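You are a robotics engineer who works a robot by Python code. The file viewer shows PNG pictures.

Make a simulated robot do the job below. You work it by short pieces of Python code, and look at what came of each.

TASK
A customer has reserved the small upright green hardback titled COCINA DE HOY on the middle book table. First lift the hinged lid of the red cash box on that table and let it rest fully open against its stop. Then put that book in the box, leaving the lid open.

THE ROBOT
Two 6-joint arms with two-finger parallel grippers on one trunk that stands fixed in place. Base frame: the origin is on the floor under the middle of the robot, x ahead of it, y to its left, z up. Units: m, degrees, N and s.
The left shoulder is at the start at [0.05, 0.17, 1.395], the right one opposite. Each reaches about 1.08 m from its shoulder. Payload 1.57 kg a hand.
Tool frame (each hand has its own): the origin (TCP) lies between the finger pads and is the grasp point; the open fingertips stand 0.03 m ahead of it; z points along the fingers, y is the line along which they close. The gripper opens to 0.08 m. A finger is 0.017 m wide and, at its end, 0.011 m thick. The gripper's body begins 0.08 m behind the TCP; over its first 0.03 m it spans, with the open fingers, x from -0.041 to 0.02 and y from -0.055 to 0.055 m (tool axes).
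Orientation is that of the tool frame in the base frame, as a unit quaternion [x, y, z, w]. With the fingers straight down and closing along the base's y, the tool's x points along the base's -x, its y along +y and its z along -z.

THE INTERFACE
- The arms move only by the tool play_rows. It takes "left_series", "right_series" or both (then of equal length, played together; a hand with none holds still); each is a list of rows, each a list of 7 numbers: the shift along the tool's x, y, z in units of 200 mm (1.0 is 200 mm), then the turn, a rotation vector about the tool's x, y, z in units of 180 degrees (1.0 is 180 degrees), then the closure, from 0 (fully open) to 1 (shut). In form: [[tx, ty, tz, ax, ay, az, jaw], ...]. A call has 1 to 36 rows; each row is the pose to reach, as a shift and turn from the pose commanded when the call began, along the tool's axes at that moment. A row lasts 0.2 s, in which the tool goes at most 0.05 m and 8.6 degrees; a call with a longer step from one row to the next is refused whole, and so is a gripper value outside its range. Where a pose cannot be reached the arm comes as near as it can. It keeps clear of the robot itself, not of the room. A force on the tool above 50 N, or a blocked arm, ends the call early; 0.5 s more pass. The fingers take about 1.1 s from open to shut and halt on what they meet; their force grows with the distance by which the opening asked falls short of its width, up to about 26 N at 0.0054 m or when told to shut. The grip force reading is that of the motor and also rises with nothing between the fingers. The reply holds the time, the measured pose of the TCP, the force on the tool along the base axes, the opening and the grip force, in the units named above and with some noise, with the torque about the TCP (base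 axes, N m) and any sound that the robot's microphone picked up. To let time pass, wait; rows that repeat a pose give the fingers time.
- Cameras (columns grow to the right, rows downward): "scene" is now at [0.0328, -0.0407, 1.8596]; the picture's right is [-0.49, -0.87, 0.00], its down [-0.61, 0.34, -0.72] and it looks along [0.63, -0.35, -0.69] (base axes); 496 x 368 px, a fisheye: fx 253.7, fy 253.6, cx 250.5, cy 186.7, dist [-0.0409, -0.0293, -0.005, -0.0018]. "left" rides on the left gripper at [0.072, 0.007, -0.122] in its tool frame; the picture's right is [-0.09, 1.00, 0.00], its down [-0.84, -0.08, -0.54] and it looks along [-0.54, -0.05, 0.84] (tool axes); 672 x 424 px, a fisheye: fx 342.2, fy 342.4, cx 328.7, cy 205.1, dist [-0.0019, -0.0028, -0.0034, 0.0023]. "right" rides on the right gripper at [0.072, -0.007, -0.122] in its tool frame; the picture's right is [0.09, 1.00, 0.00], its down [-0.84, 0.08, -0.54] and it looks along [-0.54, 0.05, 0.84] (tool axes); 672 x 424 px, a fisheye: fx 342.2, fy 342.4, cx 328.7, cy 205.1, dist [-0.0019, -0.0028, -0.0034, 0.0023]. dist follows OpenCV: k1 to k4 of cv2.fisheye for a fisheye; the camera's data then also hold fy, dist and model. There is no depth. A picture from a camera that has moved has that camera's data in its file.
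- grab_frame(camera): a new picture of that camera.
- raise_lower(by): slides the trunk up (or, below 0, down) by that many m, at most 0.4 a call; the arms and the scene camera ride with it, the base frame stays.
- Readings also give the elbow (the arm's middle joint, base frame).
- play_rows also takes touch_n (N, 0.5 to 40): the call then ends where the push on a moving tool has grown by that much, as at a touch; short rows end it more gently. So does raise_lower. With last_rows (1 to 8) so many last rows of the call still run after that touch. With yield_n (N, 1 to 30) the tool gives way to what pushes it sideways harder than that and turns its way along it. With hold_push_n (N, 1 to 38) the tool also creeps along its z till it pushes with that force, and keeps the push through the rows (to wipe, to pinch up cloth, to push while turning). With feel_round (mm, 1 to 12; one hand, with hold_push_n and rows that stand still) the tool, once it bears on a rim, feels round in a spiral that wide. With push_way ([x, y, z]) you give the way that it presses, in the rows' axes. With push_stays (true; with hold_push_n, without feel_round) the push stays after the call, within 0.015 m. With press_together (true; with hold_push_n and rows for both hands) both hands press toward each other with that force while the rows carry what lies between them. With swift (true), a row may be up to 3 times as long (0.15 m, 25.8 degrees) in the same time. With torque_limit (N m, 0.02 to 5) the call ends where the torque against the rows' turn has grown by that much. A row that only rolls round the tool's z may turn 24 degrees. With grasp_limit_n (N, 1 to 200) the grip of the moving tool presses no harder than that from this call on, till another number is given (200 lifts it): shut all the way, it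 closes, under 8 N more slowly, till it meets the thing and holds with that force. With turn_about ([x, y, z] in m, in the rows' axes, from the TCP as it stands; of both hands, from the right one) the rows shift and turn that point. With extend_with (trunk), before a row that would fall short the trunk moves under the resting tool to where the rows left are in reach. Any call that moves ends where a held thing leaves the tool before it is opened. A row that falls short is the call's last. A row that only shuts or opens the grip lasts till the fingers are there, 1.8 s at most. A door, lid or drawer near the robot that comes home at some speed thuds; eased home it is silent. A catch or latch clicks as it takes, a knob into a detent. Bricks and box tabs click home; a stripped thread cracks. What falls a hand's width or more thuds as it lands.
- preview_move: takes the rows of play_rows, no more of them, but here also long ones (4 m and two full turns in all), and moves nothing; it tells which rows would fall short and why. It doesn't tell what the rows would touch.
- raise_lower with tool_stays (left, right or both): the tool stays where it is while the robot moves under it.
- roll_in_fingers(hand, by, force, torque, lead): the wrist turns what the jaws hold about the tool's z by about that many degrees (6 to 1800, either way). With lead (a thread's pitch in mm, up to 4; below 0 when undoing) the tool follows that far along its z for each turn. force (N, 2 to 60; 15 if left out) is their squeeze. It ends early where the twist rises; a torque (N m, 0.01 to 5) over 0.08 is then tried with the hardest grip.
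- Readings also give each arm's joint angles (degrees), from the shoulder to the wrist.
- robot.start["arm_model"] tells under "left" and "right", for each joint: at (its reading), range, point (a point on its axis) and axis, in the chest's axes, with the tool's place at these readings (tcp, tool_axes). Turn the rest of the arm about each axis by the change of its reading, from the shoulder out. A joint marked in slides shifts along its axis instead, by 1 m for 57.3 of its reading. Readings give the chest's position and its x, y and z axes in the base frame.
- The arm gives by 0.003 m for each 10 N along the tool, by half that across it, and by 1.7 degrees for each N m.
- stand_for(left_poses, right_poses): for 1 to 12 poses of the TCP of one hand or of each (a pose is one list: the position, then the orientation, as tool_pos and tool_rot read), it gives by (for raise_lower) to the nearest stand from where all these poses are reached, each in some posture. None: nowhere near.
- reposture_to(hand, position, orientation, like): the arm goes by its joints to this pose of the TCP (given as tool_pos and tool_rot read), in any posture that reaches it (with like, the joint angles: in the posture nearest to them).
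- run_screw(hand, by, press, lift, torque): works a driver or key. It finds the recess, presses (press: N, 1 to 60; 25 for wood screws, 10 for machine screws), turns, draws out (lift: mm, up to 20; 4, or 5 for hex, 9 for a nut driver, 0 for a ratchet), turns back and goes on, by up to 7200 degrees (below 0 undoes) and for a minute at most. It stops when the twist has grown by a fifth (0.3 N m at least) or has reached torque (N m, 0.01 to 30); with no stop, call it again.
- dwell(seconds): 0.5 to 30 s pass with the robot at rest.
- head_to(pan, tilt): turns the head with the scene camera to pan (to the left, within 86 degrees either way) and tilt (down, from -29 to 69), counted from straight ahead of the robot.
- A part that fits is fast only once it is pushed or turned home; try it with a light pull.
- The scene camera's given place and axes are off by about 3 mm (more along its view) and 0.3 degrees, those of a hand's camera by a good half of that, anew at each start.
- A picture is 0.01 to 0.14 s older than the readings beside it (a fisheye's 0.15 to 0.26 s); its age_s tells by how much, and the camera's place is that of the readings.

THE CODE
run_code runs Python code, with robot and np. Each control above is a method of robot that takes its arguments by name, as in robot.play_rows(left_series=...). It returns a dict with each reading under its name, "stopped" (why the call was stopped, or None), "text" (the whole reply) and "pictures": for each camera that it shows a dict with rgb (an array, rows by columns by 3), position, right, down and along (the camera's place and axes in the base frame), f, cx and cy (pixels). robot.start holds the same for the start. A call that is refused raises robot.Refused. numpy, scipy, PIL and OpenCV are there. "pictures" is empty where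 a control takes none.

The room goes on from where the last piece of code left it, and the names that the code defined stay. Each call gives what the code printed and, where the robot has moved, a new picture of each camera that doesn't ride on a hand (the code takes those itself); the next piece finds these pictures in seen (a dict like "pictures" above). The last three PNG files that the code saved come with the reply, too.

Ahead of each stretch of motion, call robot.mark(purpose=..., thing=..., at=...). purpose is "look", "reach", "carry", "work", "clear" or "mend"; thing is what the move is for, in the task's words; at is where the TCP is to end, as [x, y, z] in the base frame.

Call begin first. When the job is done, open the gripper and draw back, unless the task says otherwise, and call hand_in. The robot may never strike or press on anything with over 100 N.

Request:
begin()

```text
The code runs in /workdir/runs/start0.
t: 0.0
left_tool_pos: [0.7932, 0.1696, 1.1732]
left_tool_rot: [-0.001, 1.0, 0.0, 0.0]
left_ft_force: [0.0, 0.7, 0.5]
left_ft_torque: [-0.01, -0.02, 0.02]
left_grip_width: 0.0803
left_grip_force: 0.2
left_joint angles: [0.0, 0.0, 9.3, 10.3, 0.0, -90.0, 0.0]
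left_elbow: [0.6941, 0.1686, 1.3931]
right_tool_pos: [0.5011, -0.3994, 1.1736]
right_tool_rot: [0.0, 1.0, 0.0, 0.0]
right_ft_force: [-0.1, -0.2, -0.6]
right_ft_torque: [0.03, 0.0, -0.02]
right_grip_width: 0.0799
right_grip_force: 0.2
right_joint angles: [26.9, 0.0, 3.4, 2.6, 0.0, -90.0, -26.9]
right_elbow: [0.411, -0.3509, 1.3918]
trunk travel left (down, up): [-0.9, 0.07]
chest position: [-0.0009, -0.0005, 1.3936]
chest axes: [[1.0, 0.0, -0.0006], [0.0, 1.0, 0.0003], [0.0006, -0.0003, 1.0]]
head pan, tilt: [-29.2, 43.9]
at 0 s; pictures: scene
```

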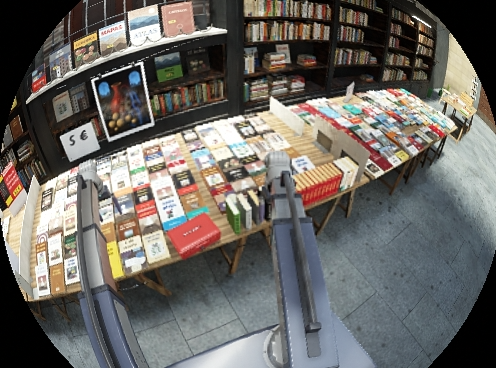

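```python
from PIL import Image
import cv2, json
print(robot.start.keys())
print(robot.start['text'])
print(json.dumps(robot.start['arm_model'], default=lambda o: o.tolist() if hasattr(o,'tolist') else str(o)))
P={}
for c in ['scene','left','right']:
    r=robot.grab_frame(camera=c)
    p=r['pictures'][c]
    P[c]=p
    print(c,{k:v for k,v in p.items() if k!='rgb'}, p['rgb'].shape)
    im=Image.fromarray(p['rgb'])
    s=3 if c=='scene' else 2
    im.resize((im.width*s,im.height*s),Image.LANCZOS).save(c+'0.png')
```

```text
dict_keys(['stopped', 'text', 't', 'left_tool_pos', 'left_tool_rot', 'left_ft_force', 'left_ft_torque', 'left_grip_width', 'left_grip_force', 'left_joint angles', 'left_elbow', 'right_tool_pos', 'right_tool_rot', 'right_ft_force', 'right_ft_torque', 'right_grip_width', 'right_grip_force', 'right_joint angles', 'right_elbow', 'trunk travel left (down, up)', 'chest position', 'chest axes', 'head pan, tilt', 'pictures', 'arm_model'])
t: 0.0
left_tool_pos: [0.7932, 0.1696, 1.1732]
left_tool_rot: [-0.001, 1.0, 0.0, 0.0]
left_ft_force: [0.0, 0.7, 0.5]
left_ft_torque: [-0.01, -0.02, 0.02]
left_grip_width: 0.0803
left_grip_force: 0.2
left_joint angles: [0.0, 0.0, 9.3, 10.3, 0.0, -90.0, 0.0]
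left_elbow: [0.6941, 0.1686, 1.3931]
right_tool_pos: [0.5011, -0.3994, 1.1736]
right_tool_rot: [0.0, 1.0, 0.0, 0.0]
right_ft_force: [-0.1, -0.2, -0.6]
right_ft_torque: [0.03, 0.0, -0.02]
right_grip_width: 0.0799
right_grip_force: 0.2
right_joint angles: [26.9, 0.0, 3.4, 2.6, 0.0, -90.0, -26.9]
right_elbow: [0.411, -0.3509, 1.3918]
trunk travel left (down, up): [-0.9, 0.07]
chest position: [-0.0009, -0.0005, 1.3936]
chest axes: [[1.0, 0.0, -0.0006], [0.0, 1.0, 0.0003], [0.0006, -0.0003, 1.0]]
head pan, tilt: [-29.2, 43.9]
{"left": {"at": [0.0, 0.0, 9.29, 10.33, 0.0, -90.01, 0.0], "range": [[-107.0, 107.0], [0.0, 0.0], [0.0, 14.0], [0.0, 14.0], [-164.0, 164.0], [-115.0, 115.0], [-172.0, 172.0]], "point": [[0.0493, 0.1704, -0.1093], [0.0492, 0.1704, 0.0007], [0.4914, 0.1704, 0.0009], [0.6918, 0.1704, 0.001], [0.6918, 0.1704, 0.001], [0.7918, 0.1704, 0.0011], [0.7918, 0.1704, -0.0639]], "axis": [[-0.0006, 0.0003, 1.0], [0.0, 0.0, 0.0], [1.0, 0.0, 0.0006], [1.0, 0.0, 0.0006], [-1.0, 0.0, -0.0006], [0.0, -1.0, 0.0003], [-0.0005, 0.0003, 1.0]], "slides": [false, false, true, true, false, false, false], "tcp": [0.7919, 0.1704, -0.2189], "tool_axes": [[-1.0, 0.0, -0.0005], [0.0, 1.0, -0.0003], [0.0005, -0.0003, -1.0]]}, "right": {"at": [26.93, 0.0, 3.44, 2.61, 0.0, -90.0, -26.93], "range": [[-107.0, 107.0], [0.0, 0.0], [0.0, 14.0], [0.0, 14.0], [-164.0, 164.0], [-115.0, 115.0], [-172.0, 172.0]], "point": [[0.0493, -0.1696, -0.1092], [0.0492, -0.1696, 0.0008], [0.3523, -0.3235, 0.001], [0.4108, -0.3532, 0.001], [0.4108, -0.3532, 0.001], [0.5, -0.3985, 0.0011], [0.5, -0.3985, -0.0639]], "axis": [[0.0006, -0.0003, -1.0], [0.0, 0.0, 0.0], [0.8916, -0.4529, 0.0006], [0.8916, -0.4529, 0.0006], [0.8916, -0.4529, 0.0006], [-0.4529, -0.8916, 0.0001], [0.0005, -0.0003, -1.0]], "slides": [false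, false, true, true, false, false, false], "tcp": [0.5001, -0.3986, -0.2189], "tool_axes": [[-1.0, 0.0, -0.0005], [0.0, 1.0, -0.0003], [0.0005, -0.0003, -1.0]]}}
scene {'position': array([ 0.0328, -0.0407,  1.8596]), 'right': array([-0.4875, -0.8731,  0.    ]), 'down': array([-0.606 ,  0.3384, -0.7198]), 'along': array([ 0.6285, -0.3509, -0.6941]), 'f': 253.7, 'cx': 250.5, 'cy': 186.7, 'fy': 253.6, 'dist': array([-0.0409, -0.0293, -0.005 , -0.0018]), 'model': 'fisheye', 'age_s': 0.18} (368, 496, 3)
left {'position': array([0.7215, 0.1757, 1.2944]), 'right': array([ 9.140e-02,  9.959e-01, -8.000e-04]), 'down': array([ 0.8371, -0.0764,  0.5417]), 'along': array([ 0.5394, -0.0502, -0.8405]), 'f': 342.2, 'cx': 328.7, 'cy': 205.1, 'fy': 342.4, 'dist': array([-0.0019, -0.0028, -0.0034,  0.0023]), 'model': 'fisheye', 'age_s': 0.169} (424, 672, 3)
right {'position': array([ 0.4293, -0.4059,  1.2955]), 'right': array([-9.190e-02,  9.958e-01, -6.000e-04]), 'down': array([0.8361, 0.0775, 0.5431]), 'along': array([ 0.5408,  0.0494, -0.8397]), 'f': 342.2, 'cx': 328.7, 'cy': 205.1, 'fy': 342.4, 'dist': array([-0.0019, -0.0028, -0.0034,  0.0023]), 'model': 'fisheye', 'age_s': 0.199} (424, 672, 3)
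at 0 s; pictures: scene0.png, left0.png, right0.png
```

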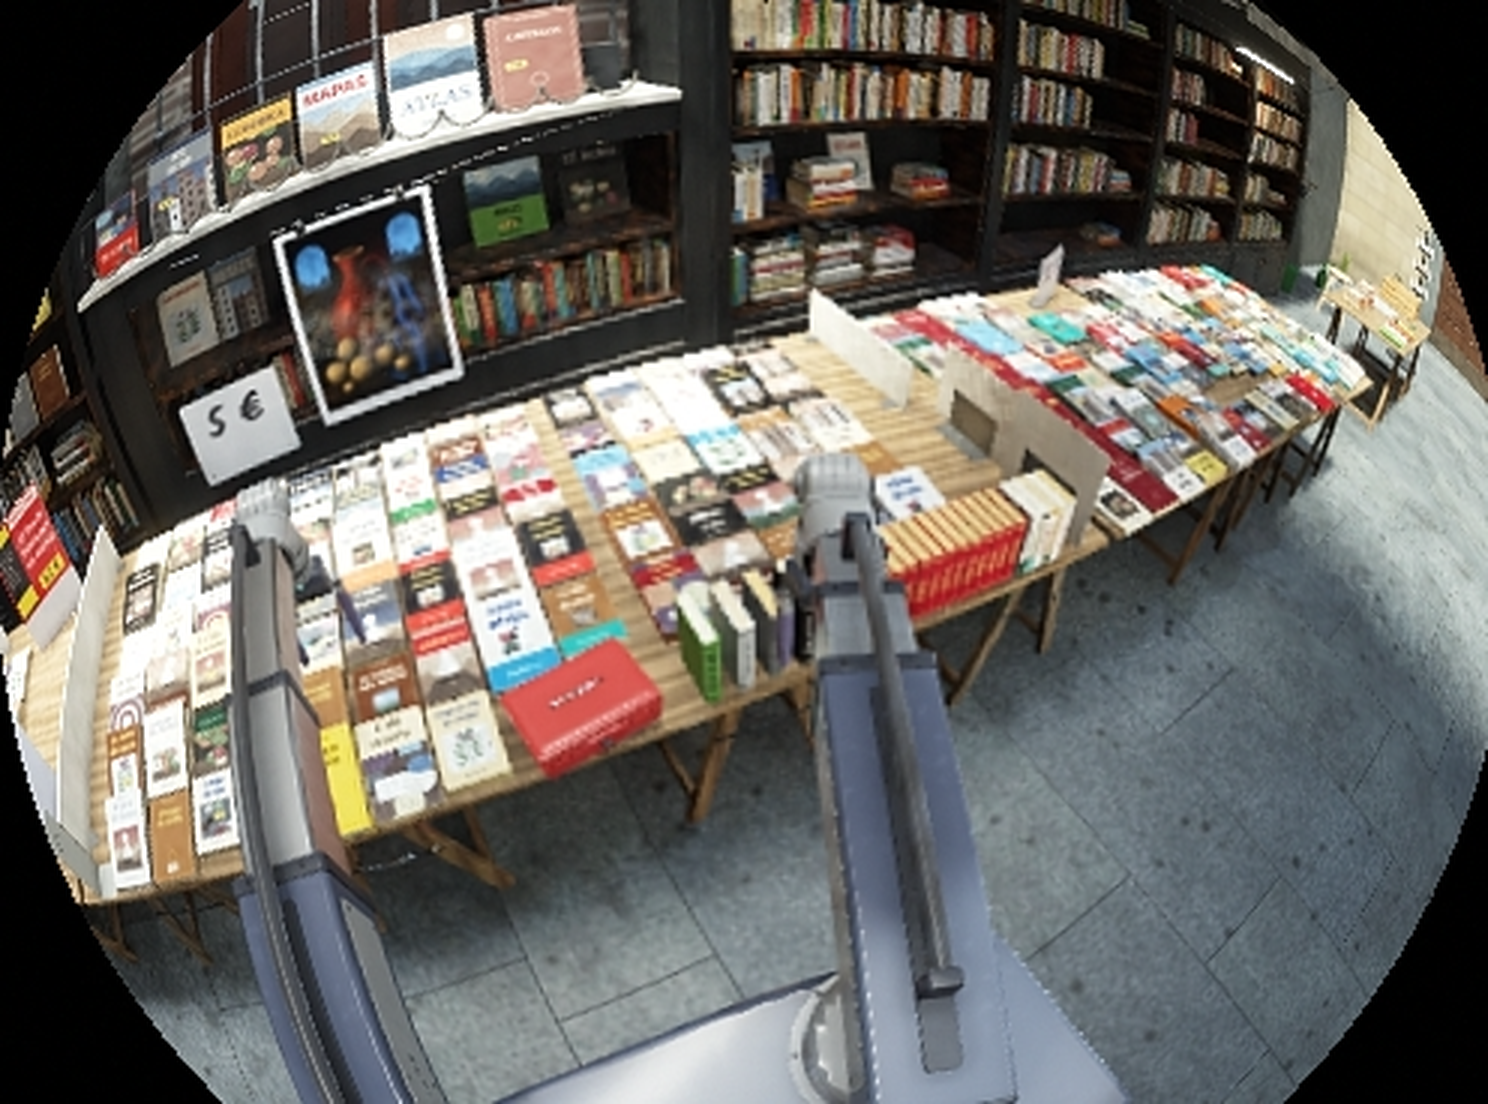

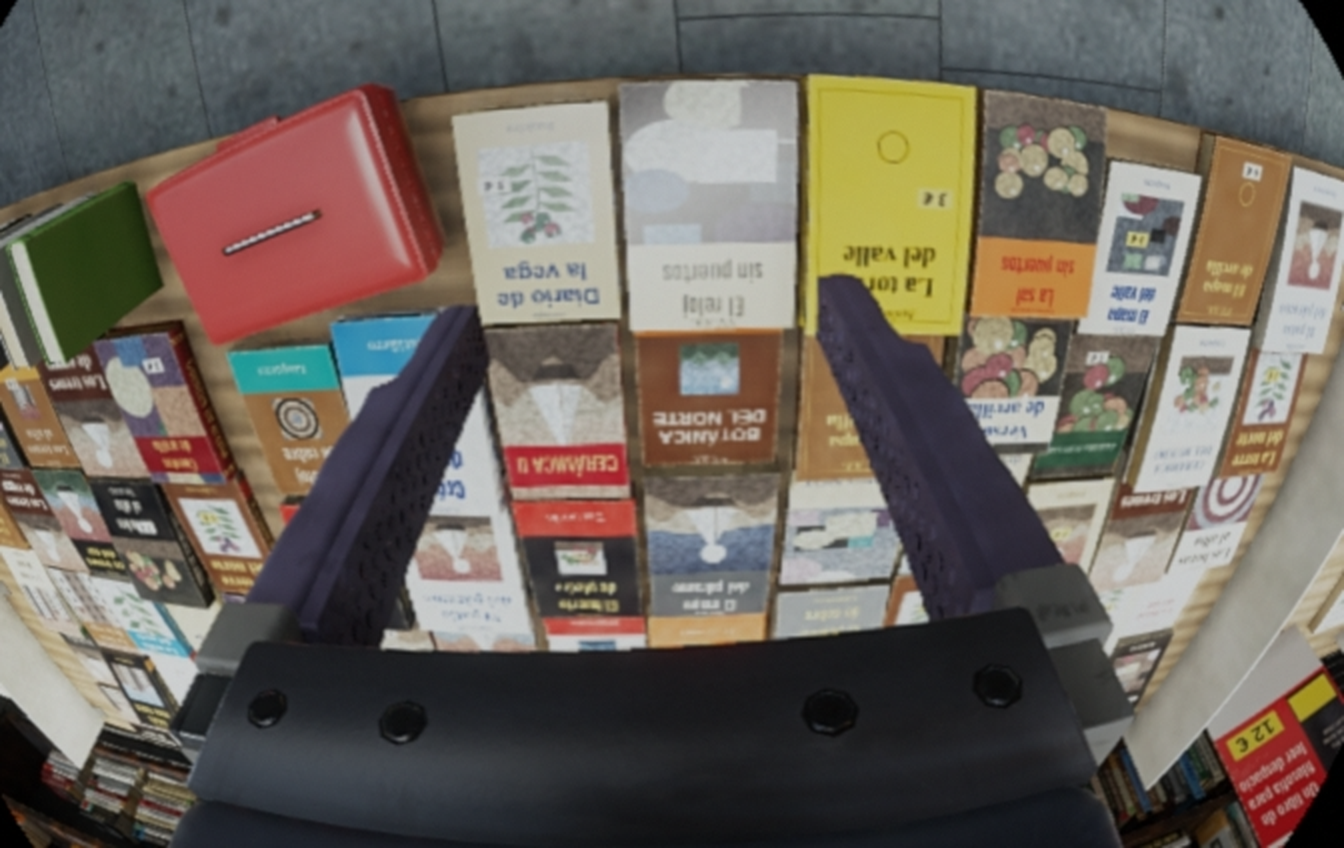

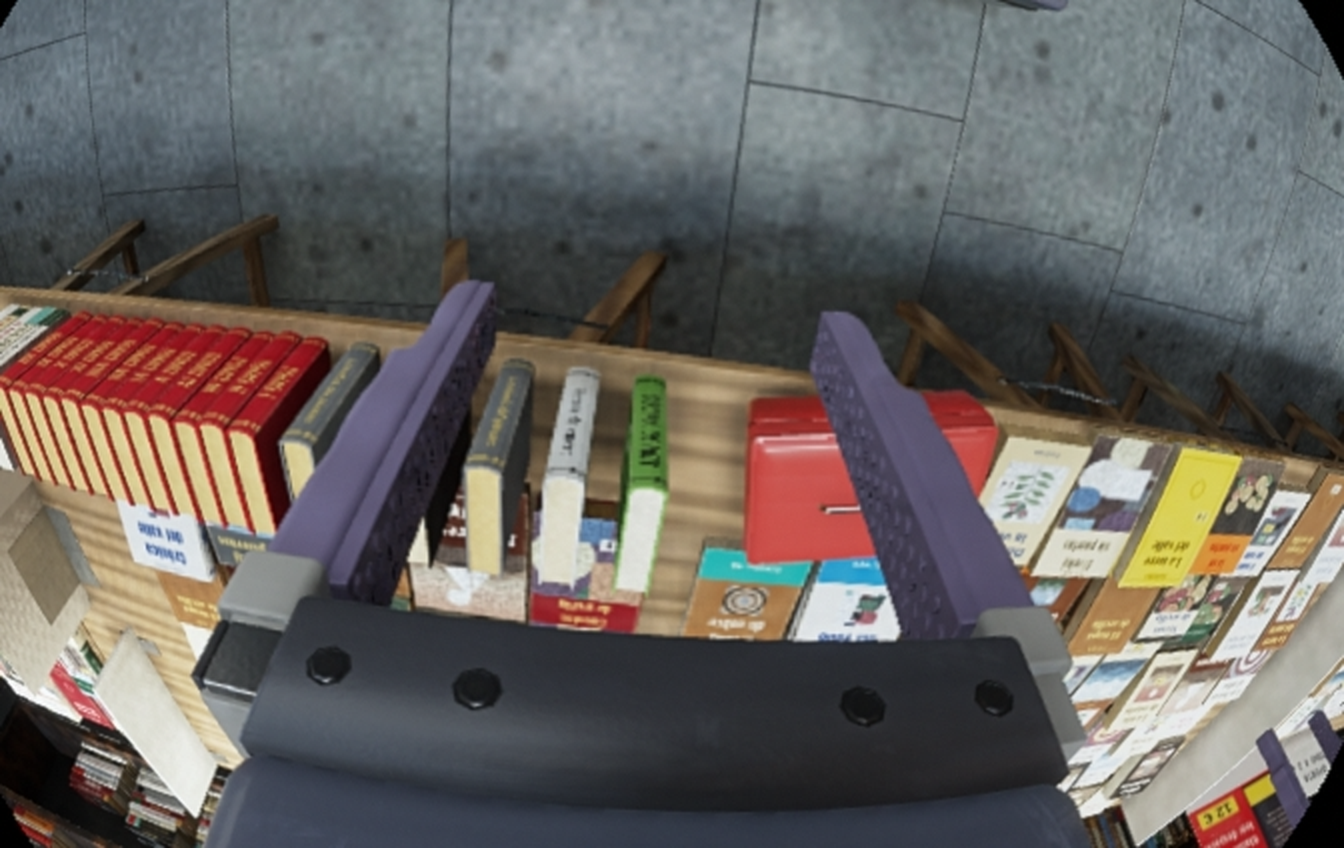

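```python
from scipy.spatial.transform import Rotation as Rot
from PIL import ImageDraw
def KD(p):
    K=np.array([[p['f'],0,p['cx']],[0,p['fy'],p['cy']],[0,0,1.]]); return K,np.array(p['dist'],float)
def ray(p,u,v):
    x=(u-p['cx'])/p['f']; y=(v-p['cy'])/p['fy']; td=np.hypot(x,y); k=p['dist']; t=td
    for i in range(30):
        f=t*(1+k[0]*t**2+k[1]*t**4+k[2]*t**6+k[3]*t**8)-td
        d=1+3*k[0]*t**2+5*k[1]*t**4+7*k[2]*t**6+9*k[3]*t**8
        t-=f/d
    s=np.sin(t)/max(td,1e-9)
    d=x*s*np.array(p['right'])+y*s*np.array(p['down'])+np.cos(t)*np.array(p['along'])
    return np.array(p['position']),d/np.linalg.norm(d)
def proj(p,X):
    X=np.atleast_2d(X)-p['position']
    x=X@p['right'];y=X@p['down'];z=X@p['along']
    r=np.hypot(x,y);t=np.arctan2(r,z);k=p['dist']
    td=t*(1+k[0]*t**2+k[1]*t**4+k[2]*t**6+k[3]*t**8)
    return np.stack([p['cx']+p['f']*td*x/np.maximum(r,1e-9),p['cy']+p['fy']*td*y/np.maximum(r,1e-9)],-1)
def onz(p,u,v,z):
    o,d=ray(p,u,v); return o+d*(z-o[2])/d[2]
def tri(obs):
    A=np.zeros((3,3));b=np.zeros(3);rs=[ray(*o) for o in obs]
    for o,d in rs:
        M=np.eye(3)-np.outer(d,d);A+=M;b+=M@o
    X=np.linalg.solve(A,b)
    return X,[round(float(np.linalg.norm(np.cross(X-o,d))),4) for o,d in rs]
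def crop(p,box,s,name,grid=10,pts=None,lines=None,gamma=1):
    rgb=p['rgb'] if isinstance(p,dict) else p
    rgb=(255*(np.clip(rgb,0,255)/255.)**gamma).astype(np.uint8)
    x0,y0,x1,y1=box
    im=Image.fromarray(rgb).crop(box).resize(((x1-x0)*s,(y1-y0)*s),Image.BICUBIC)
    d=ImageDraw.Draw(im)
    T=lambda u,v:((u-x0+.5)*s,(v-y0+.5)*s)
    if grid:
        for u in range((x0//grid+1)*grid,x1,grid):
            X=T(u,0)[0]; d.line([(X,0),(X,8)],fill='yellow'); d.text((X+2,8),str(u),fill='yellow')
            for v in range((y0//grid+1)*grid,y1,grid):
                Y=T(0,v)[1]; d.point([(X,Y),(X+1,Y),(X,Y+1),(X-1,Y),(X,Y-1)],fill='cyan')
        for v in range((y0//grid+1)*grid,y1,grid):
            Y=T(0,v)[1]; d.line([(0,Y),(8,Y)],fill='yellow'); d.text((10,Y-5),str(v),fill='yellow')
    if pts is not None:
        for u,v in proj(p,np.array(pts)):
            X,Y=T(u,v); d.ellipse([X-3,Y-3,X+3,Y+3],outline='lime')
    if lines is not None:
        for a,b in lines:
            q=proj(p,np.linspace(a,b,12)); d.line([T(*w) for w in q],fill='lime',width=1)
    im.save(name)
def avg(c,n=8):
    ps=[robot.grab_frame(camera=c)['pictures'][c] for i in range(n)]
    p=dict(ps[-1]); p['rgb']=np.mean([q['rgb'].astype(float) for q in ps],0).round().astype(np.uint8)
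    for k in ['position','right','down','along']: p[k]=np.mean([q[k] for q in ps],0)
    return p
np.set_printoptions(precision=4,suppress=True)
S0=avg('scene');L0=avg('left');R0=avg('right')
crop(S0,(155,175,285,270),10,'a.png')
crop(L0,(0,25,240,195),6,'b.png')
crop(R0,(260,165,510,310),6,'c.png')
```

```text
at 0 s; pictures: a.png, b.png, c.png
```

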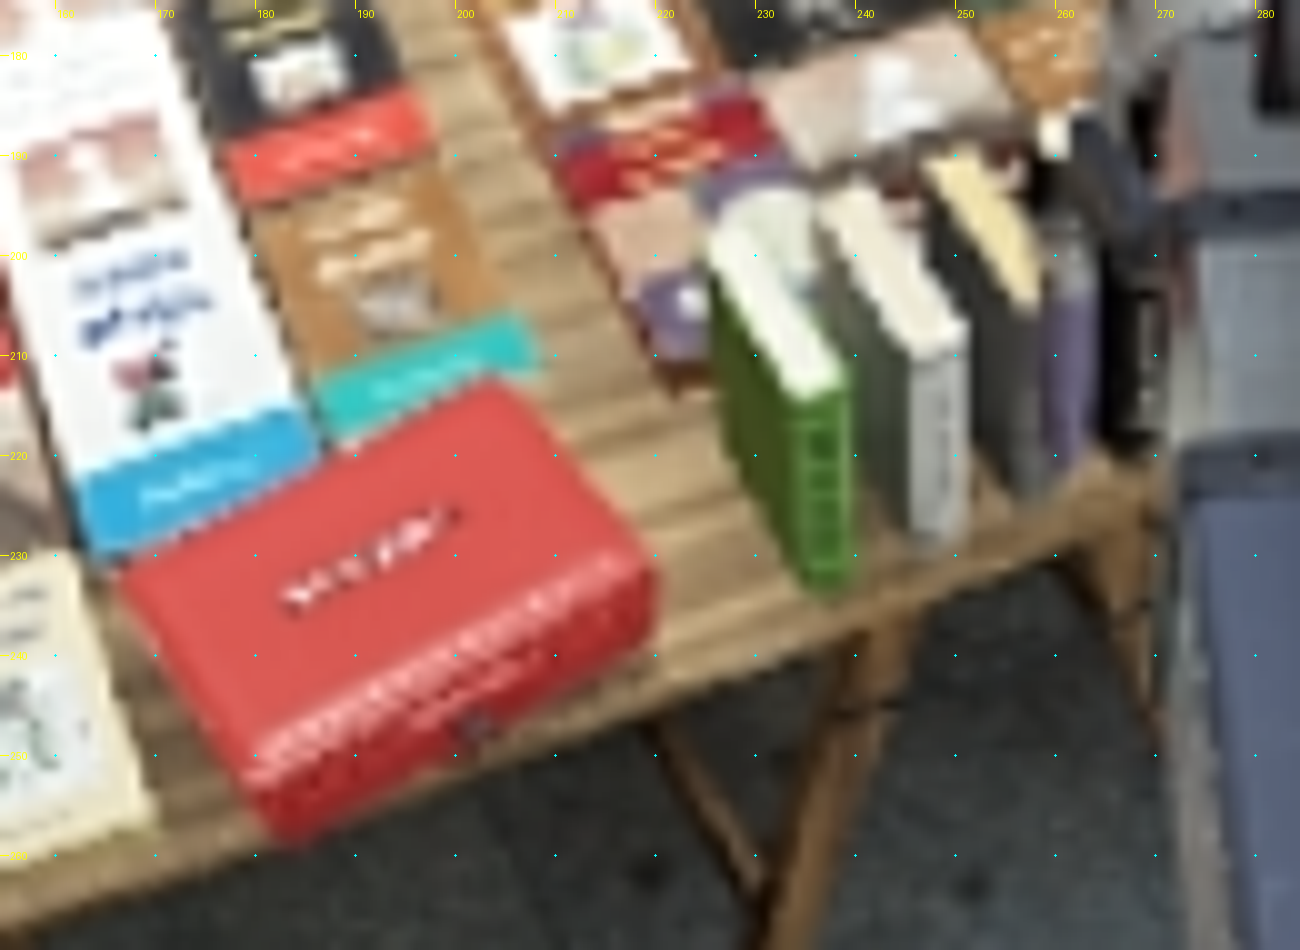

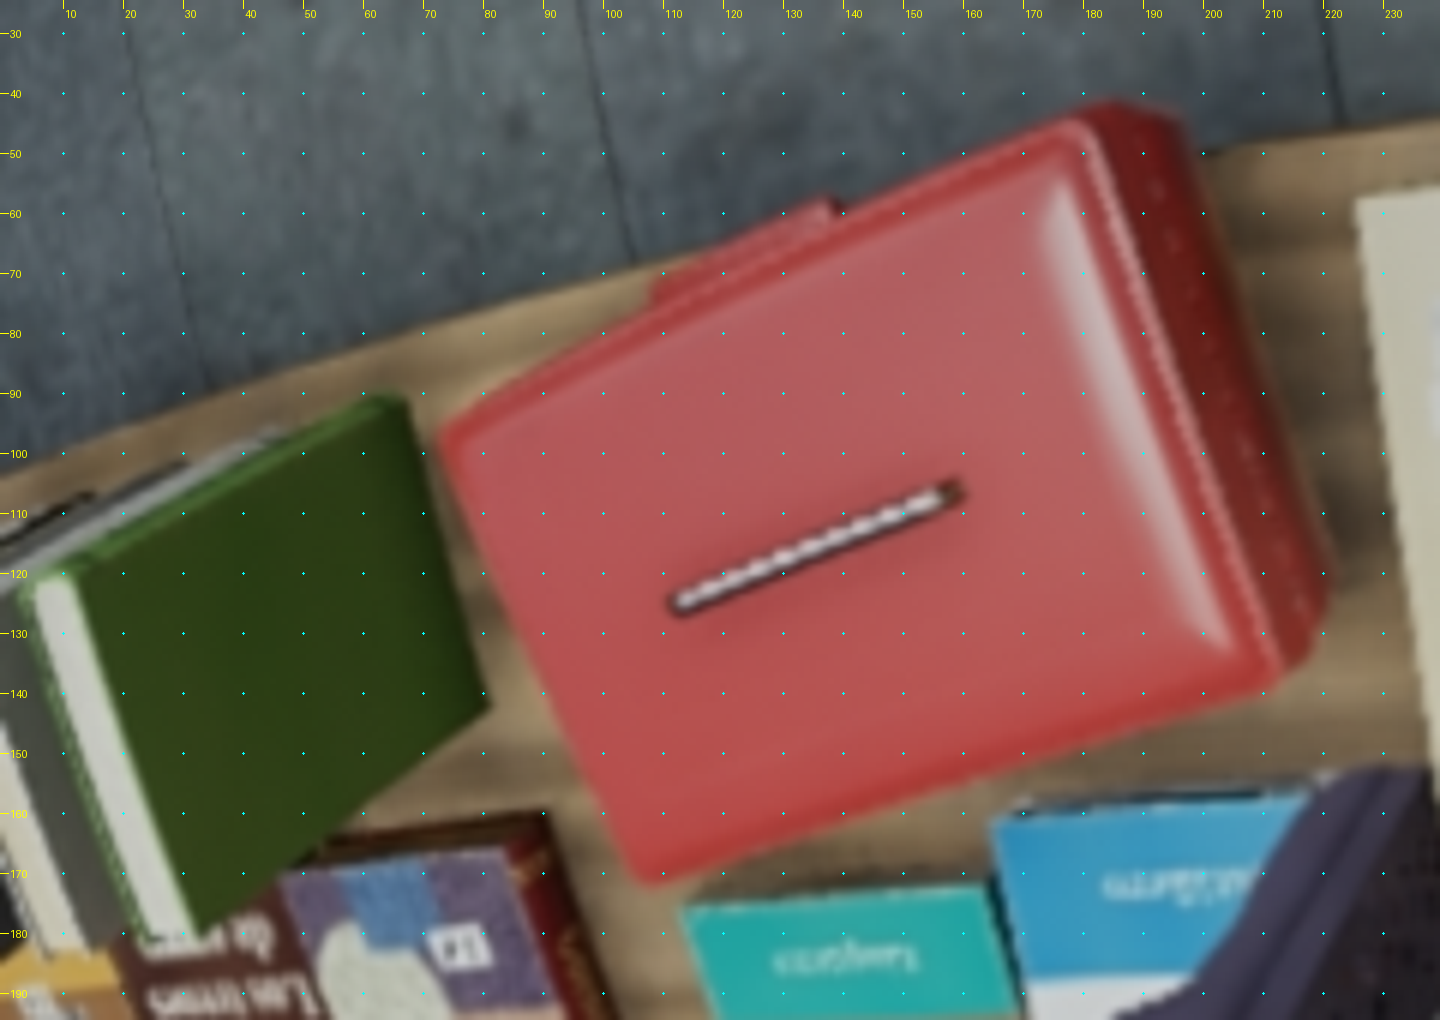

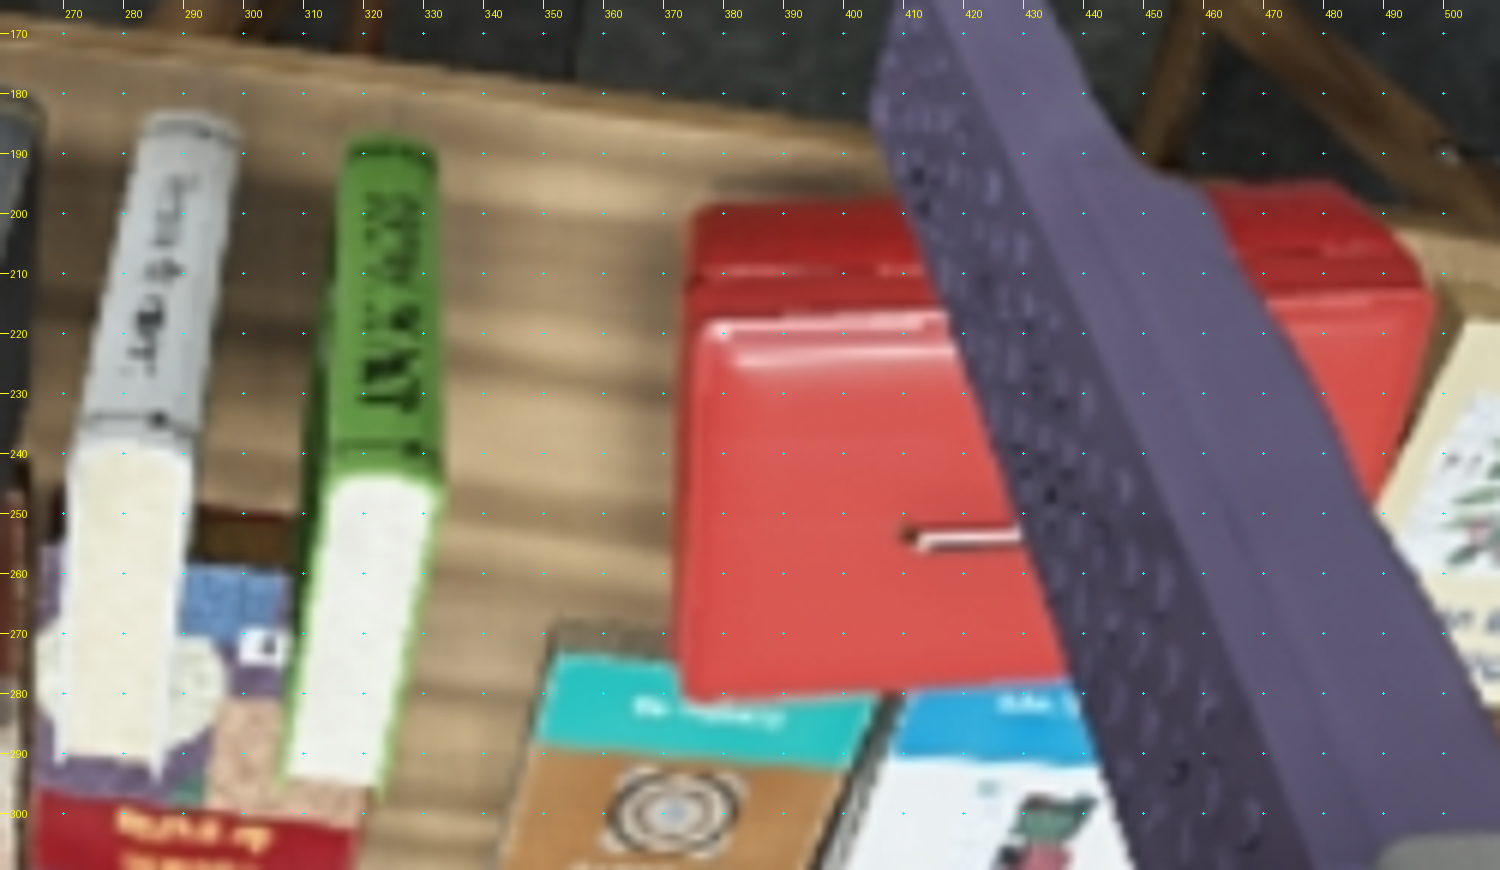

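```python
print('box back right top',tri([(L0,107,171),(R0,374,280.5),(S0,203.5,212.5)]))
print('box front right top',tri([(L0,74,97),(R0,377,218),(S0,218,229.5)]))
print('box front left top',tri([(L0,179,45),(R0,497,213.5),(S0,179.5,252.5)]))
print('box back left top',tri([(L0,212,138),(S0,166,232)]))
print('handle right',tri([(L0,112,125),(R0,412.5,255),(S0,200,225.5)]))
print('handle left',tri([(L0,156,107),(S0,182.5,234.5)]))
print('book top back left',tri([(L0,32.5,180.5),(R0,323,297),(S0,225,197.5)]))
print('book top back right',tri([(L0,23.5,182),(R0,306,295.5)]))
print('book top front left',tri([(L0,12,120),(R0,333,246),(S0,233.5,214.5)]))
print('book bottom front left',tri([(L0,67,92),(R0,332,189),(S0,234.5,233)]))
print('teal corner',tri([(L0,113,176),(R0,352.5,273.5),(S0,208.5,211)]))
print('box front left bottom',tri([(L0,196,45),(R0,481,195),(S0,183,259)]))
crop(R0,(295,175,350,260),14,'a.png',grid=0)
Image.open('a.png').rotate(-90,expand=True).save('a.png')
crop(S0,(215,135,385,245),8,'b.png')
crop(R0,(0,130,260,290),5,'c.png')
```

```text
box back right top (array([ 0.9291, -0.2584,  0.8009]), [0.0053, 0.0086, 0.0124])
box front right top (array([ 0.7764, -0.2794,  0.8028]), [0.0054, 0.0122, 0.016])
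box front left top (array([ 0.742 , -0.0466,  0.8018]), [0.005, 0.0079, 0.0109])
box back left top (array([ 0.8835, -0.0153,  0.8304]), [0.0005, 0.0005])
handle right (array([ 0.8419, -0.2013,  0.8147]), [0.0052, 0.0069, 0.0103])
handle left (array([ 0.8181, -0.0894,  0.8424]), [0.0007, 0.0007])
book top back left (array([ 0.8824, -0.371 ,  0.8981]), [0.0058, 0.0067, 0.0116])
book top back right (array([ 0.8771, -0.4043,  0.8941]), [0.0003, 0.0003])
book top front left (array([ 0.7641, -0.3628,  0.896 ]), [0.0043, 0.0071, 0.0096])
book bottom front left (array([ 0.7661, -0.3628,  0.7306]), [0.0031, 0.0109, 0.0132])
teal corner (array([ 0.9659, -0.2967,  0.748 ]), [0.0059, 0.0091, 0.0138])
box front left bottom (array([ 0.7495, -0.0498,  0.7237]), [0.0037, 0.0077, 0.0104])
at 0 s; pictures: a.png, b.png, c.png
```

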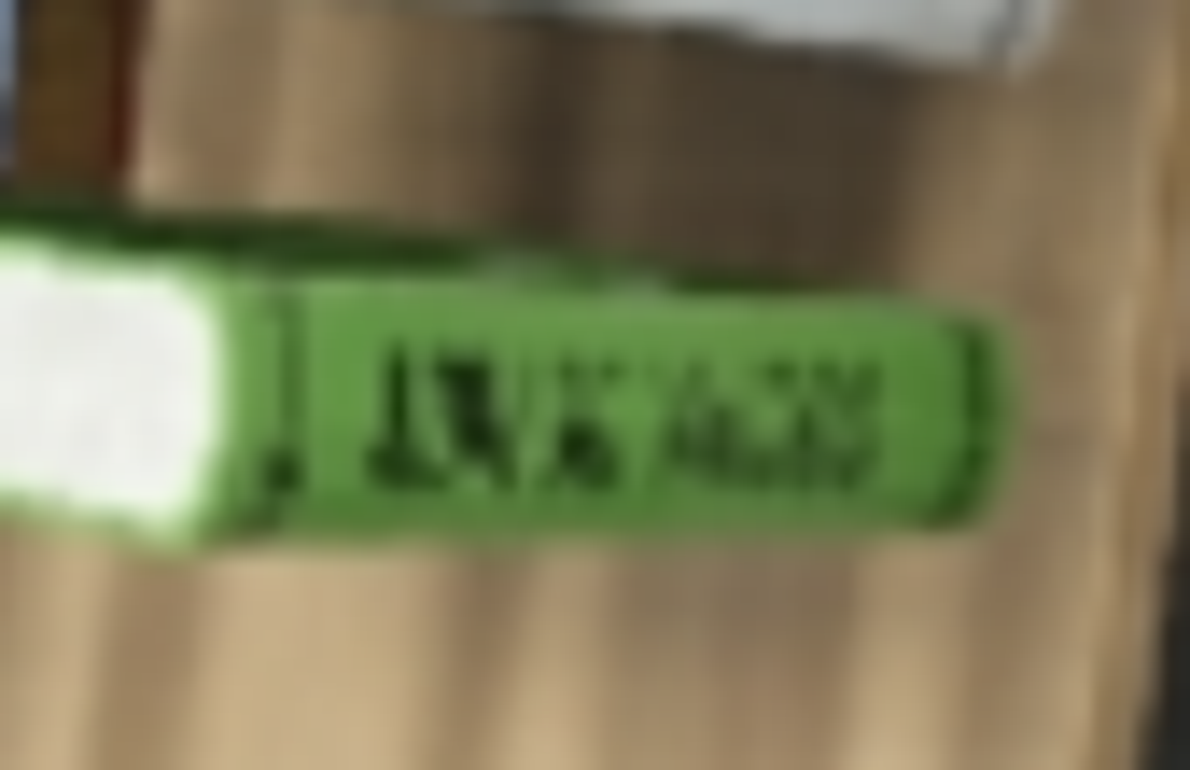

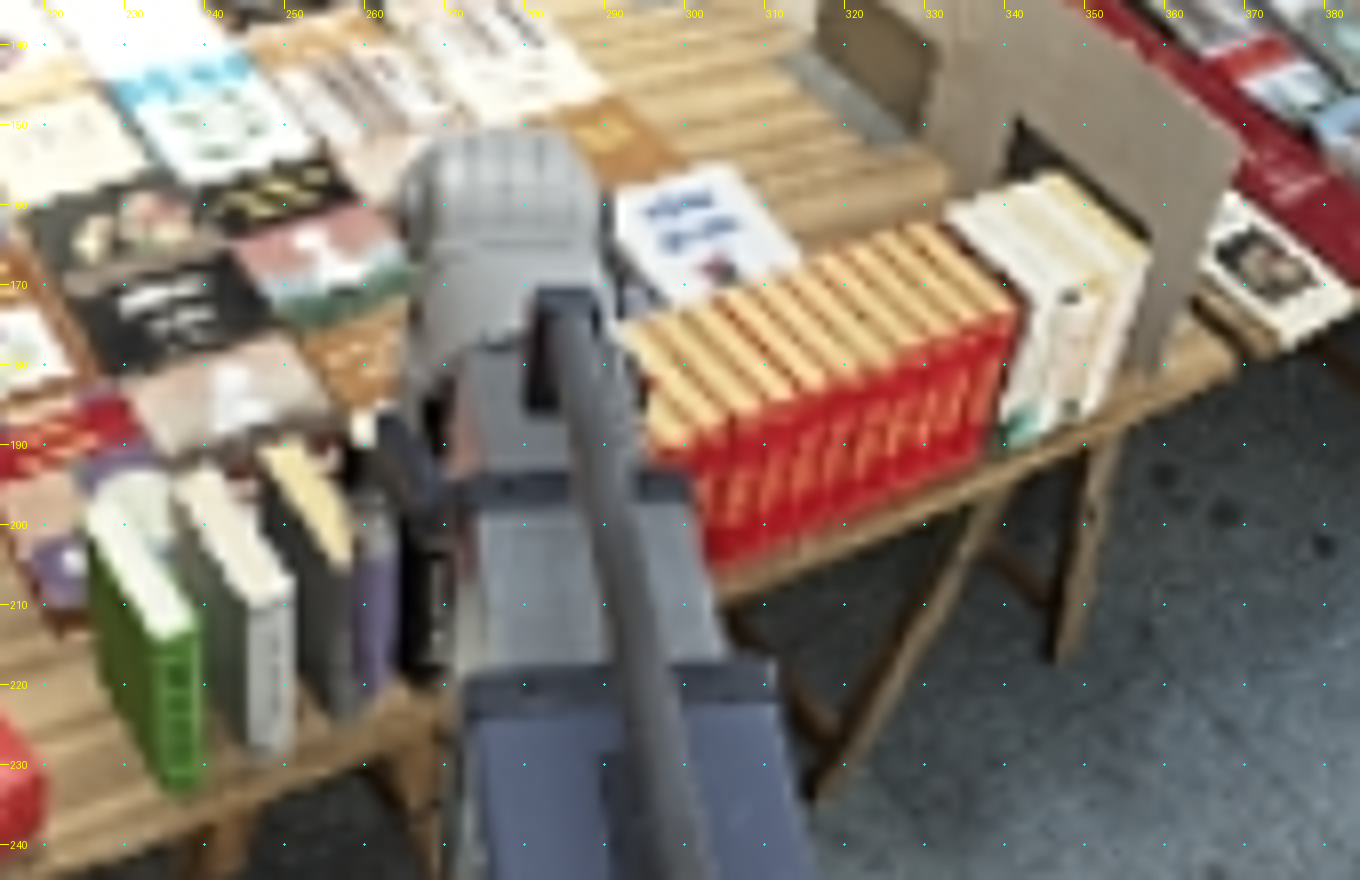

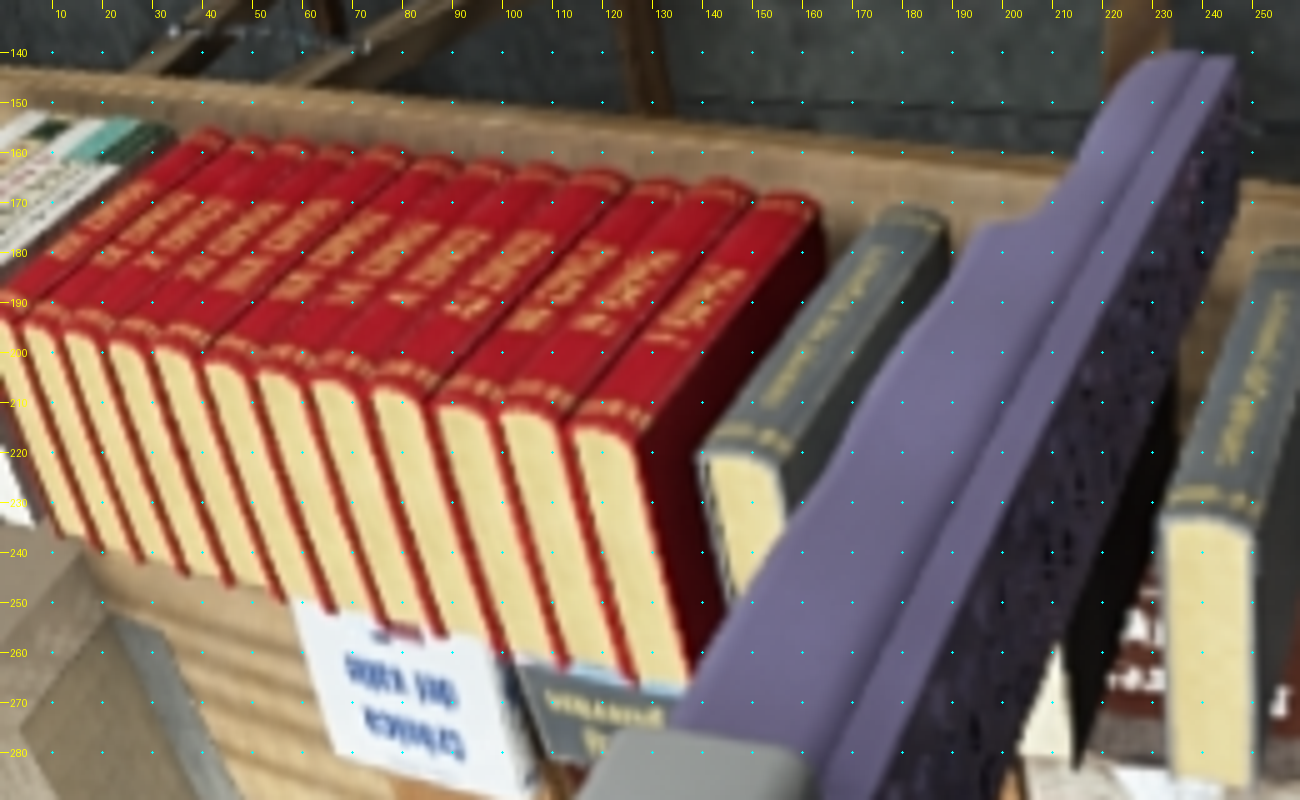

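```python
obs={'bbr':[(L0,107,171),(R0,374,280.5),(S0,203.5,212.5)],
'bfr':[(L0,74,97),(R0,377,218),(S0,218,229.5)],
'bfl':[(L0,179,45),(R0,497,213.5),(S0,179.5,252.5)],
'hr':[(L0,112,125),(R0,412.5,255),(S0,200,225.5)],
'ktbl':[(L0,32.5,180.5),(R0,323,297),(S0,225,197.5)],
'ktfl':[(L0,12,120),(R0,333,246),(S0,233.5,214.5)],
'kbfl':[(L0,67,92),(R0,332,189),(S0,234.5,233)],
'teal':[(L0,113,176),(R0,352.5,273.5),(S0,208.5,211)],
'bflb':[(L0,196,45),(R0,481,195),(S0,183,259)]}
for k,o in obs.items():
    X=tri(o[:2])[0]
    print(k,'LR',tri(o[:2]),'LS',tri([o[0],o[2]]),'S resid',proj(S0,X)[0]-np.array(o[2][1:]))
for rows in ([[0,0,0.1,0,0,0,0]],[[0,0,0.25,0,0,0,0]],[[0,0,0.5,0,0,0,0]],[[0,0,1.2,0,0,0,0]],[[0,0,0,0,-0.4,0,0]]):
    print(rows, robot.preview_move(right_series=rows)['text'])
```

```text
bbr LR (array([ 0.927 , -0.2655,  0.7965]), [0.0006, 0.0006]) LS (array([ 0.9175, -0.2438,  0.8229]), [0.0021, 0.0021]) S resid [3.5836 0.8709]
bfr LR (array([ 0.7717, -0.2873,  0.7943]), [0.0001, 0.0001]) LS (array([ 0.7719, -0.2641,  0.8249]), [0.0048, 0.0048]) S resid [4.4842 2.7235]
bfl LR (array([ 0.7387, -0.0515,  0.7964]), [0.0013, 0.0013]) LS (array([ 0.737 , -0.0391,  0.8233]), [0.0006, 0.0006]) S resid [3.2946 1.7223]
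hr LR (array([ 0.8391, -0.2061,  0.8101]), [0.0014, 0.0014]) LS (array([ 0.8352, -0.1912,  0.832 ]), [0.0034, 0.0034]) S resid [2.845  1.6009]
ktbl LR (array([ 0.8785, -0.3745,  0.8934]), [0.0005, 0.0005]) LS (array([ 0.8789, -0.3624,  0.9084]), [0.0073, 0.0073]) S resid [2.3516 2.6024]
ktfl LR (array([ 0.7611, -0.3684,  0.8921]), [0.0012, 0.0012]) LS (array([ 0.7613, -0.3523,  0.9065]), [0.0036, 0.0036]) S resid [3.0263 1.3921]
kbfl LR (array([ 0.7626, -0.3697,  0.7218]), [0.0013, 0.0013]) LS (array([ 0.7644, -0.3501,  0.7479]), [0.004, 0.004]) S resid [3.4386 2.3221]
teal LR (array([ 0.9631, -0.3029,  0.7415]), [0.0005, 0.0005]) LS (array([ 0.9545, -0.282 ,  0.7712]), [0.0053, 0.0053]) S resid [3.2873 1.9425]
bflb LR (array([ 0.7466, -0.0543,  0.7183]), [0.0005, 0.0005]) LS (array([ 0.7455, -0.0433,  0.745 ]), [0.0007, 0.0007]) S resid [2.9805 1.4503]
[[0, 0, 0.1, 0, 0, 0, 0]] right hand would fall short: row 1 (row 1: the arm can't take that pose from this posture; short by 0.02 m and 0.0 degrees; no clear posture reaches the last pose from here; with extend_with the robot looks for a place from which the rows are in reach)
[[0, 0, 0.25, 0, 0, 0, 0]] right hand would fall short: row 1 (row 1: the arm can't take that pose from this posture; short by 0.049 m and 0.0 degrees; the last pose is in reach with the trunk moved by -0.05 m; with extend_with the robot looks for a place from which the rows are in reach)
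[[0, 0, 0.5, 0, 0, 0, 0]] right hand would fall short: row 1 (row 1: the arm can't take that pose from this posture; short by 0.099 m and 0.0 degrees; the last pose is in reach with the trunk moved by -0.1 m; with extend_with the robot looks for a place from which the rows are in reach)
[[0, 0, 1.2, 0, 0, 0, 0]] right hand would fall short: row 1 (row 1: the arm can't take that pose from this posture; short by 0.239 m and 0.0 degrees; no clear posture reaches the last pose from here; with extend_with the robot looks for a place from which the rows are in reach)
[[0, 0, 0, 0, -0.4, 0, 0]] right hand would fall short: row 1 (row 1: the arm can't take that pose from this posture; short by 0.002 m and 64.0 degrees; no clear posture reaches the last pose from here; with extend_with the robot looks for a place from which the rows are in reach)
at 0 s; pictures: scene
```

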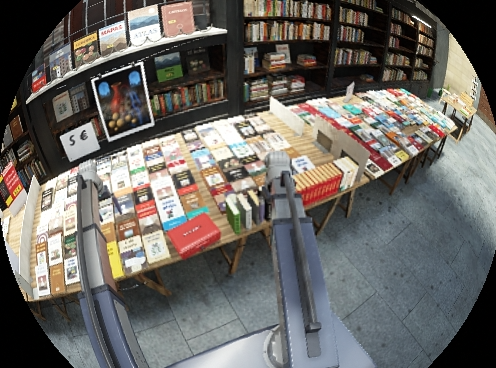

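```python
for z in (0.775,0.79):
    print('tab',onz(L0,108,72.5,z),onz(L0,138,57.5,z),'root',onz(L0,108,75.5,z),onz(L0,140,60,z))
print('edge',onz(L0,60,83,.72),onz(L0,220,47,.72),onz(R0,300,173,.72),onz(R0,400,186,.72))
print('legs',onz(R0,228,120,0),onz(R0,328,127,0))
Z=np.array([0,0,1.])
def unit(a): a=np.array(a,float); return a/np.linalg.norm(a)
def frame(yaw):
    a=np.radians(yaw); return np.array([np.cos(a),np.sin(a),0]),np.array([-np.sin(a),np.cos(a),0])
U,V=frame(8.0)
LT=0.22
def Rtool(al,p,roll=0):
    al,p=np.radians([al,p])
    z=np.cos(p)*(np.cos(al)*U-np.sin(al)*V)-np.sin(p)*Z
    y=unit(-Z+z*z[2]); x=np.cross(y,z)
    return Rot.from_matrix(np.c_[x,y,z])*Rot.from_rotvec([0,0,np.radians(roll)])
st=robot.start
CMD={h:[np.array(st[h+'_tool_pos']),Rot.from_quat(st[h+'_tool_rot']),0.] for h in('left','right')}
def torows(h,poses):
    p0,R0_,_=CMD[h]; rows=[];pp,Rp=p0,R0_;ms=ma=0
    for p,R,j in poses:
        ms=max(ms,np.linalg.norm(p-pp));ma=max(ma,np.degrees((Rp.inv()*R).magnitude()));pp,Rp=p,R
        rows.append([float(a) for a in (*(R0_.inv().apply(p-p0)/0.2),*((R0_.inv()*R).as_rotvec()/np.pi),j)])
    print(h,len(rows),'rows, max step',round(ms,4),round(ma,2))
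    return rows
def wrist(p,R): return p-LT*R.apply(Z)
def ease(n,a=0.25):
    t=np.linspace(0,1,1001); v=np.clip(np.minimum(t,1-t)/a,0,1); v=np.sin(v*np.pi/2); s=np.cumsum(v); s=(s-s[0])/(s[-1]-s[0])
    return np.interp(np.arange(1,n+1)/n,t,s)
def line(h,xy,R1,j1,n):
    p0,R0_,j0=CMD[h]; H=wrist(p0,R0_)[2]; rv=(R0_.inv()*R1).as_rotvec(); out=[]
    for s in ease(n):
        R=R0_*Rot.from_rotvec(rv*s); q=p0[:2]+(np.array(xy[:2])-p0[:2])*s
        out.append((np.r_[q,H+LT*R.apply(Z)[2]],R,j0+(j1-j0)*s))
    return out
def show(r):
    global last; last=r
    print('stopped:',r['stopped'],'t',r['t'],'chest',r['chest position'])
    for h in('left','right'):
        p=np.array(r[h+'_tool_pos']);R=Rot.from_quat(r[h+'_tool_rot'])
        print(h,p,'err',p-CMD[h][0],np.degrees((R*CMD[h][1].inv()).as_rotvec()).round(2),'F',r[h+'_ft_force'],'T',r[h+'_ft_torque'],'w',r[h+'_grip_width'],r[h+'_grip_force'],'J',r[h+'_joint angles'])
    for l in r['text'].split('\n'):
        if not l.startswith(('left_','right_','t:','chest','head pan','trunk travel')): print('>>',l)
def play(left=None,right=None,**kw):
    a={}
    if left: a['left_series']=torows('left',left)
    if right: a['right_series']=torows('right',right)
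    r=robot.play_rows(**a,**kw)
    for h,ps in(('left',left),('right',right)):
        if ps:
            CMD[h]=list(ps[-1])
            if r['stopped']: CMD[h][:2]=[np.array(r[h+'_tool_pos']),Rot.from_quat(r[h+'_tool_rot'])]
    show(r); return r
last=st
def lift(by,**kw):
    z0=last['chest position'][2]
    r=robot.raise_lower(by=float(by),**kw)
    d=by if not r['stopped'] else r['chest position'][2]-z0
    for h in CMD: CMD[h][0]=CMD[h][0]+d*Z
    show(r); return r
tabL=onz(L0,138,57.5,0.775)
R1=Rtool(60,18)
tip=tabL-0.03*U+0.01*V
tcp1=tip-0.03*R1.apply(Z)-0.03*R1.apply([0,1,0])
print(tcp1,wrist(tcp1,R1))
ps=line('left',tcp1,R1,0.25,13)
print(robot.preview_move(left_series=torows('left',ps))['text'],ps[-1][0])
```

```text
tab [ 0.7503 -0.2086  0.775 ] [ 0.7406 -0.1398  0.775 ] root [ 0.7555 -0.2102  0.775 ] [ 0.7457 -0.137   0.775 ]
tab [ 0.7495 -0.1975  0.79  ] [ 0.74   -0.1307  0.79  ] root [ 0.7545 -0.1991  0.79  ] [ 0.745 -0.128  0.79 ]
edge [ 0.7397 -0.386   0.72  ] [ 0.7592 -0.0115  0.72  ] [ 0.7328 -0.4329  0.72  ] [ 0.7426 -0.2368  0.72  ]
legs [ 0.8918 -0.7747  0.    ] [ 0.8946 -0.3666  0.    ]
[ 0.6976 -0.1189  0.8128] [0.5688 0.046  0.8808]
left 13 rows, max step 0.0357 7.53
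every row is in reach [ 0.6976 -0.1189  1.3252]
at 0 s; pictures: scene
```

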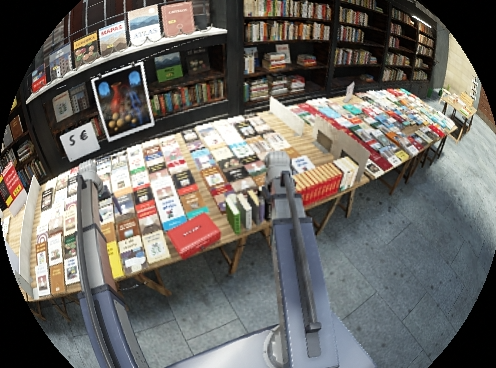

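```python
robot.mark(purpose='reach',thing='hinged lid of the red cash box',at=[0.698,-0.119,0.813])
r=play(left=ps)
L1=avg('left',4)
if not r['stopped']:
    r=lift(-0.38)
    S2=avg('scene');L2=avg('left');R2=avg('right')
    def full(p,n,s=2):
        im=Image.fromarray(p['rgb']); im.resize((im.width*s,im.height*s),Image.LANCZOS).save(n)
    full(S2,'a.png',3);full(L2,'b.png');full(R2,'c.png')
```

```text
left 13 rows, max step 0.0357 7.53
stopped: None t 4.0 chest [-0.0013, -0.0008, 1.3936]
left [ 0.6954 -0.116   1.3262] err [-0.0022  0.0029  0.001 ] [ 0.18 -0.1  -0.1 ] F [0.7, 0.4, 0.1] T [0.01, 0.0, -0.01] w 0.0591 0.2 J [-13.1, 0.0, 3.3, 4.2, 62.7, -42.3, 20.8]
right [ 0.5002 -0.3999  1.1741] err [-0.0009 -0.0005  0.0005] [0.   0.11 0.  ] F [0.5, 0.3, -0.3] T [0.01, -0.01, 0.01] w 0.0799 0.1 J [26.9, 0.0, 3.4, 2.6, 0.0, -90.0, -26.9]
>> left joints allow a turn about the tool's z of: [190.0, -150.0]
stopped: None t 9.0 chest [0.0011, -0.001, 1.0144]
left [ 0.6955 -0.1166  0.946 ] err [-0.0021  0.0023  0.0008] [ 0.18 -0.1  -0.1 ] F [0.3, 0.4, 0.8] T [0.0, -0.03, 0.02] w 0.0591 0.1 J [-13.1, 0.0, 3.3, 4.2, 62.8, -42.3, 20.7]
right [ 0.5018 -0.3977  0.7926] err [ 0.0007  0.0017 -0.001 ] [0.   0.11 0.  ] F [0.4, 0.2, -0.1] T [0.0, 0.0, 0.0] w 0.0799 0.0 J [26.9, 0.0, 3.4, 2.6, 0.0, -90.0, -26.9]
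at 9 s; pictures: scene, a.png, b.png, c.png
```

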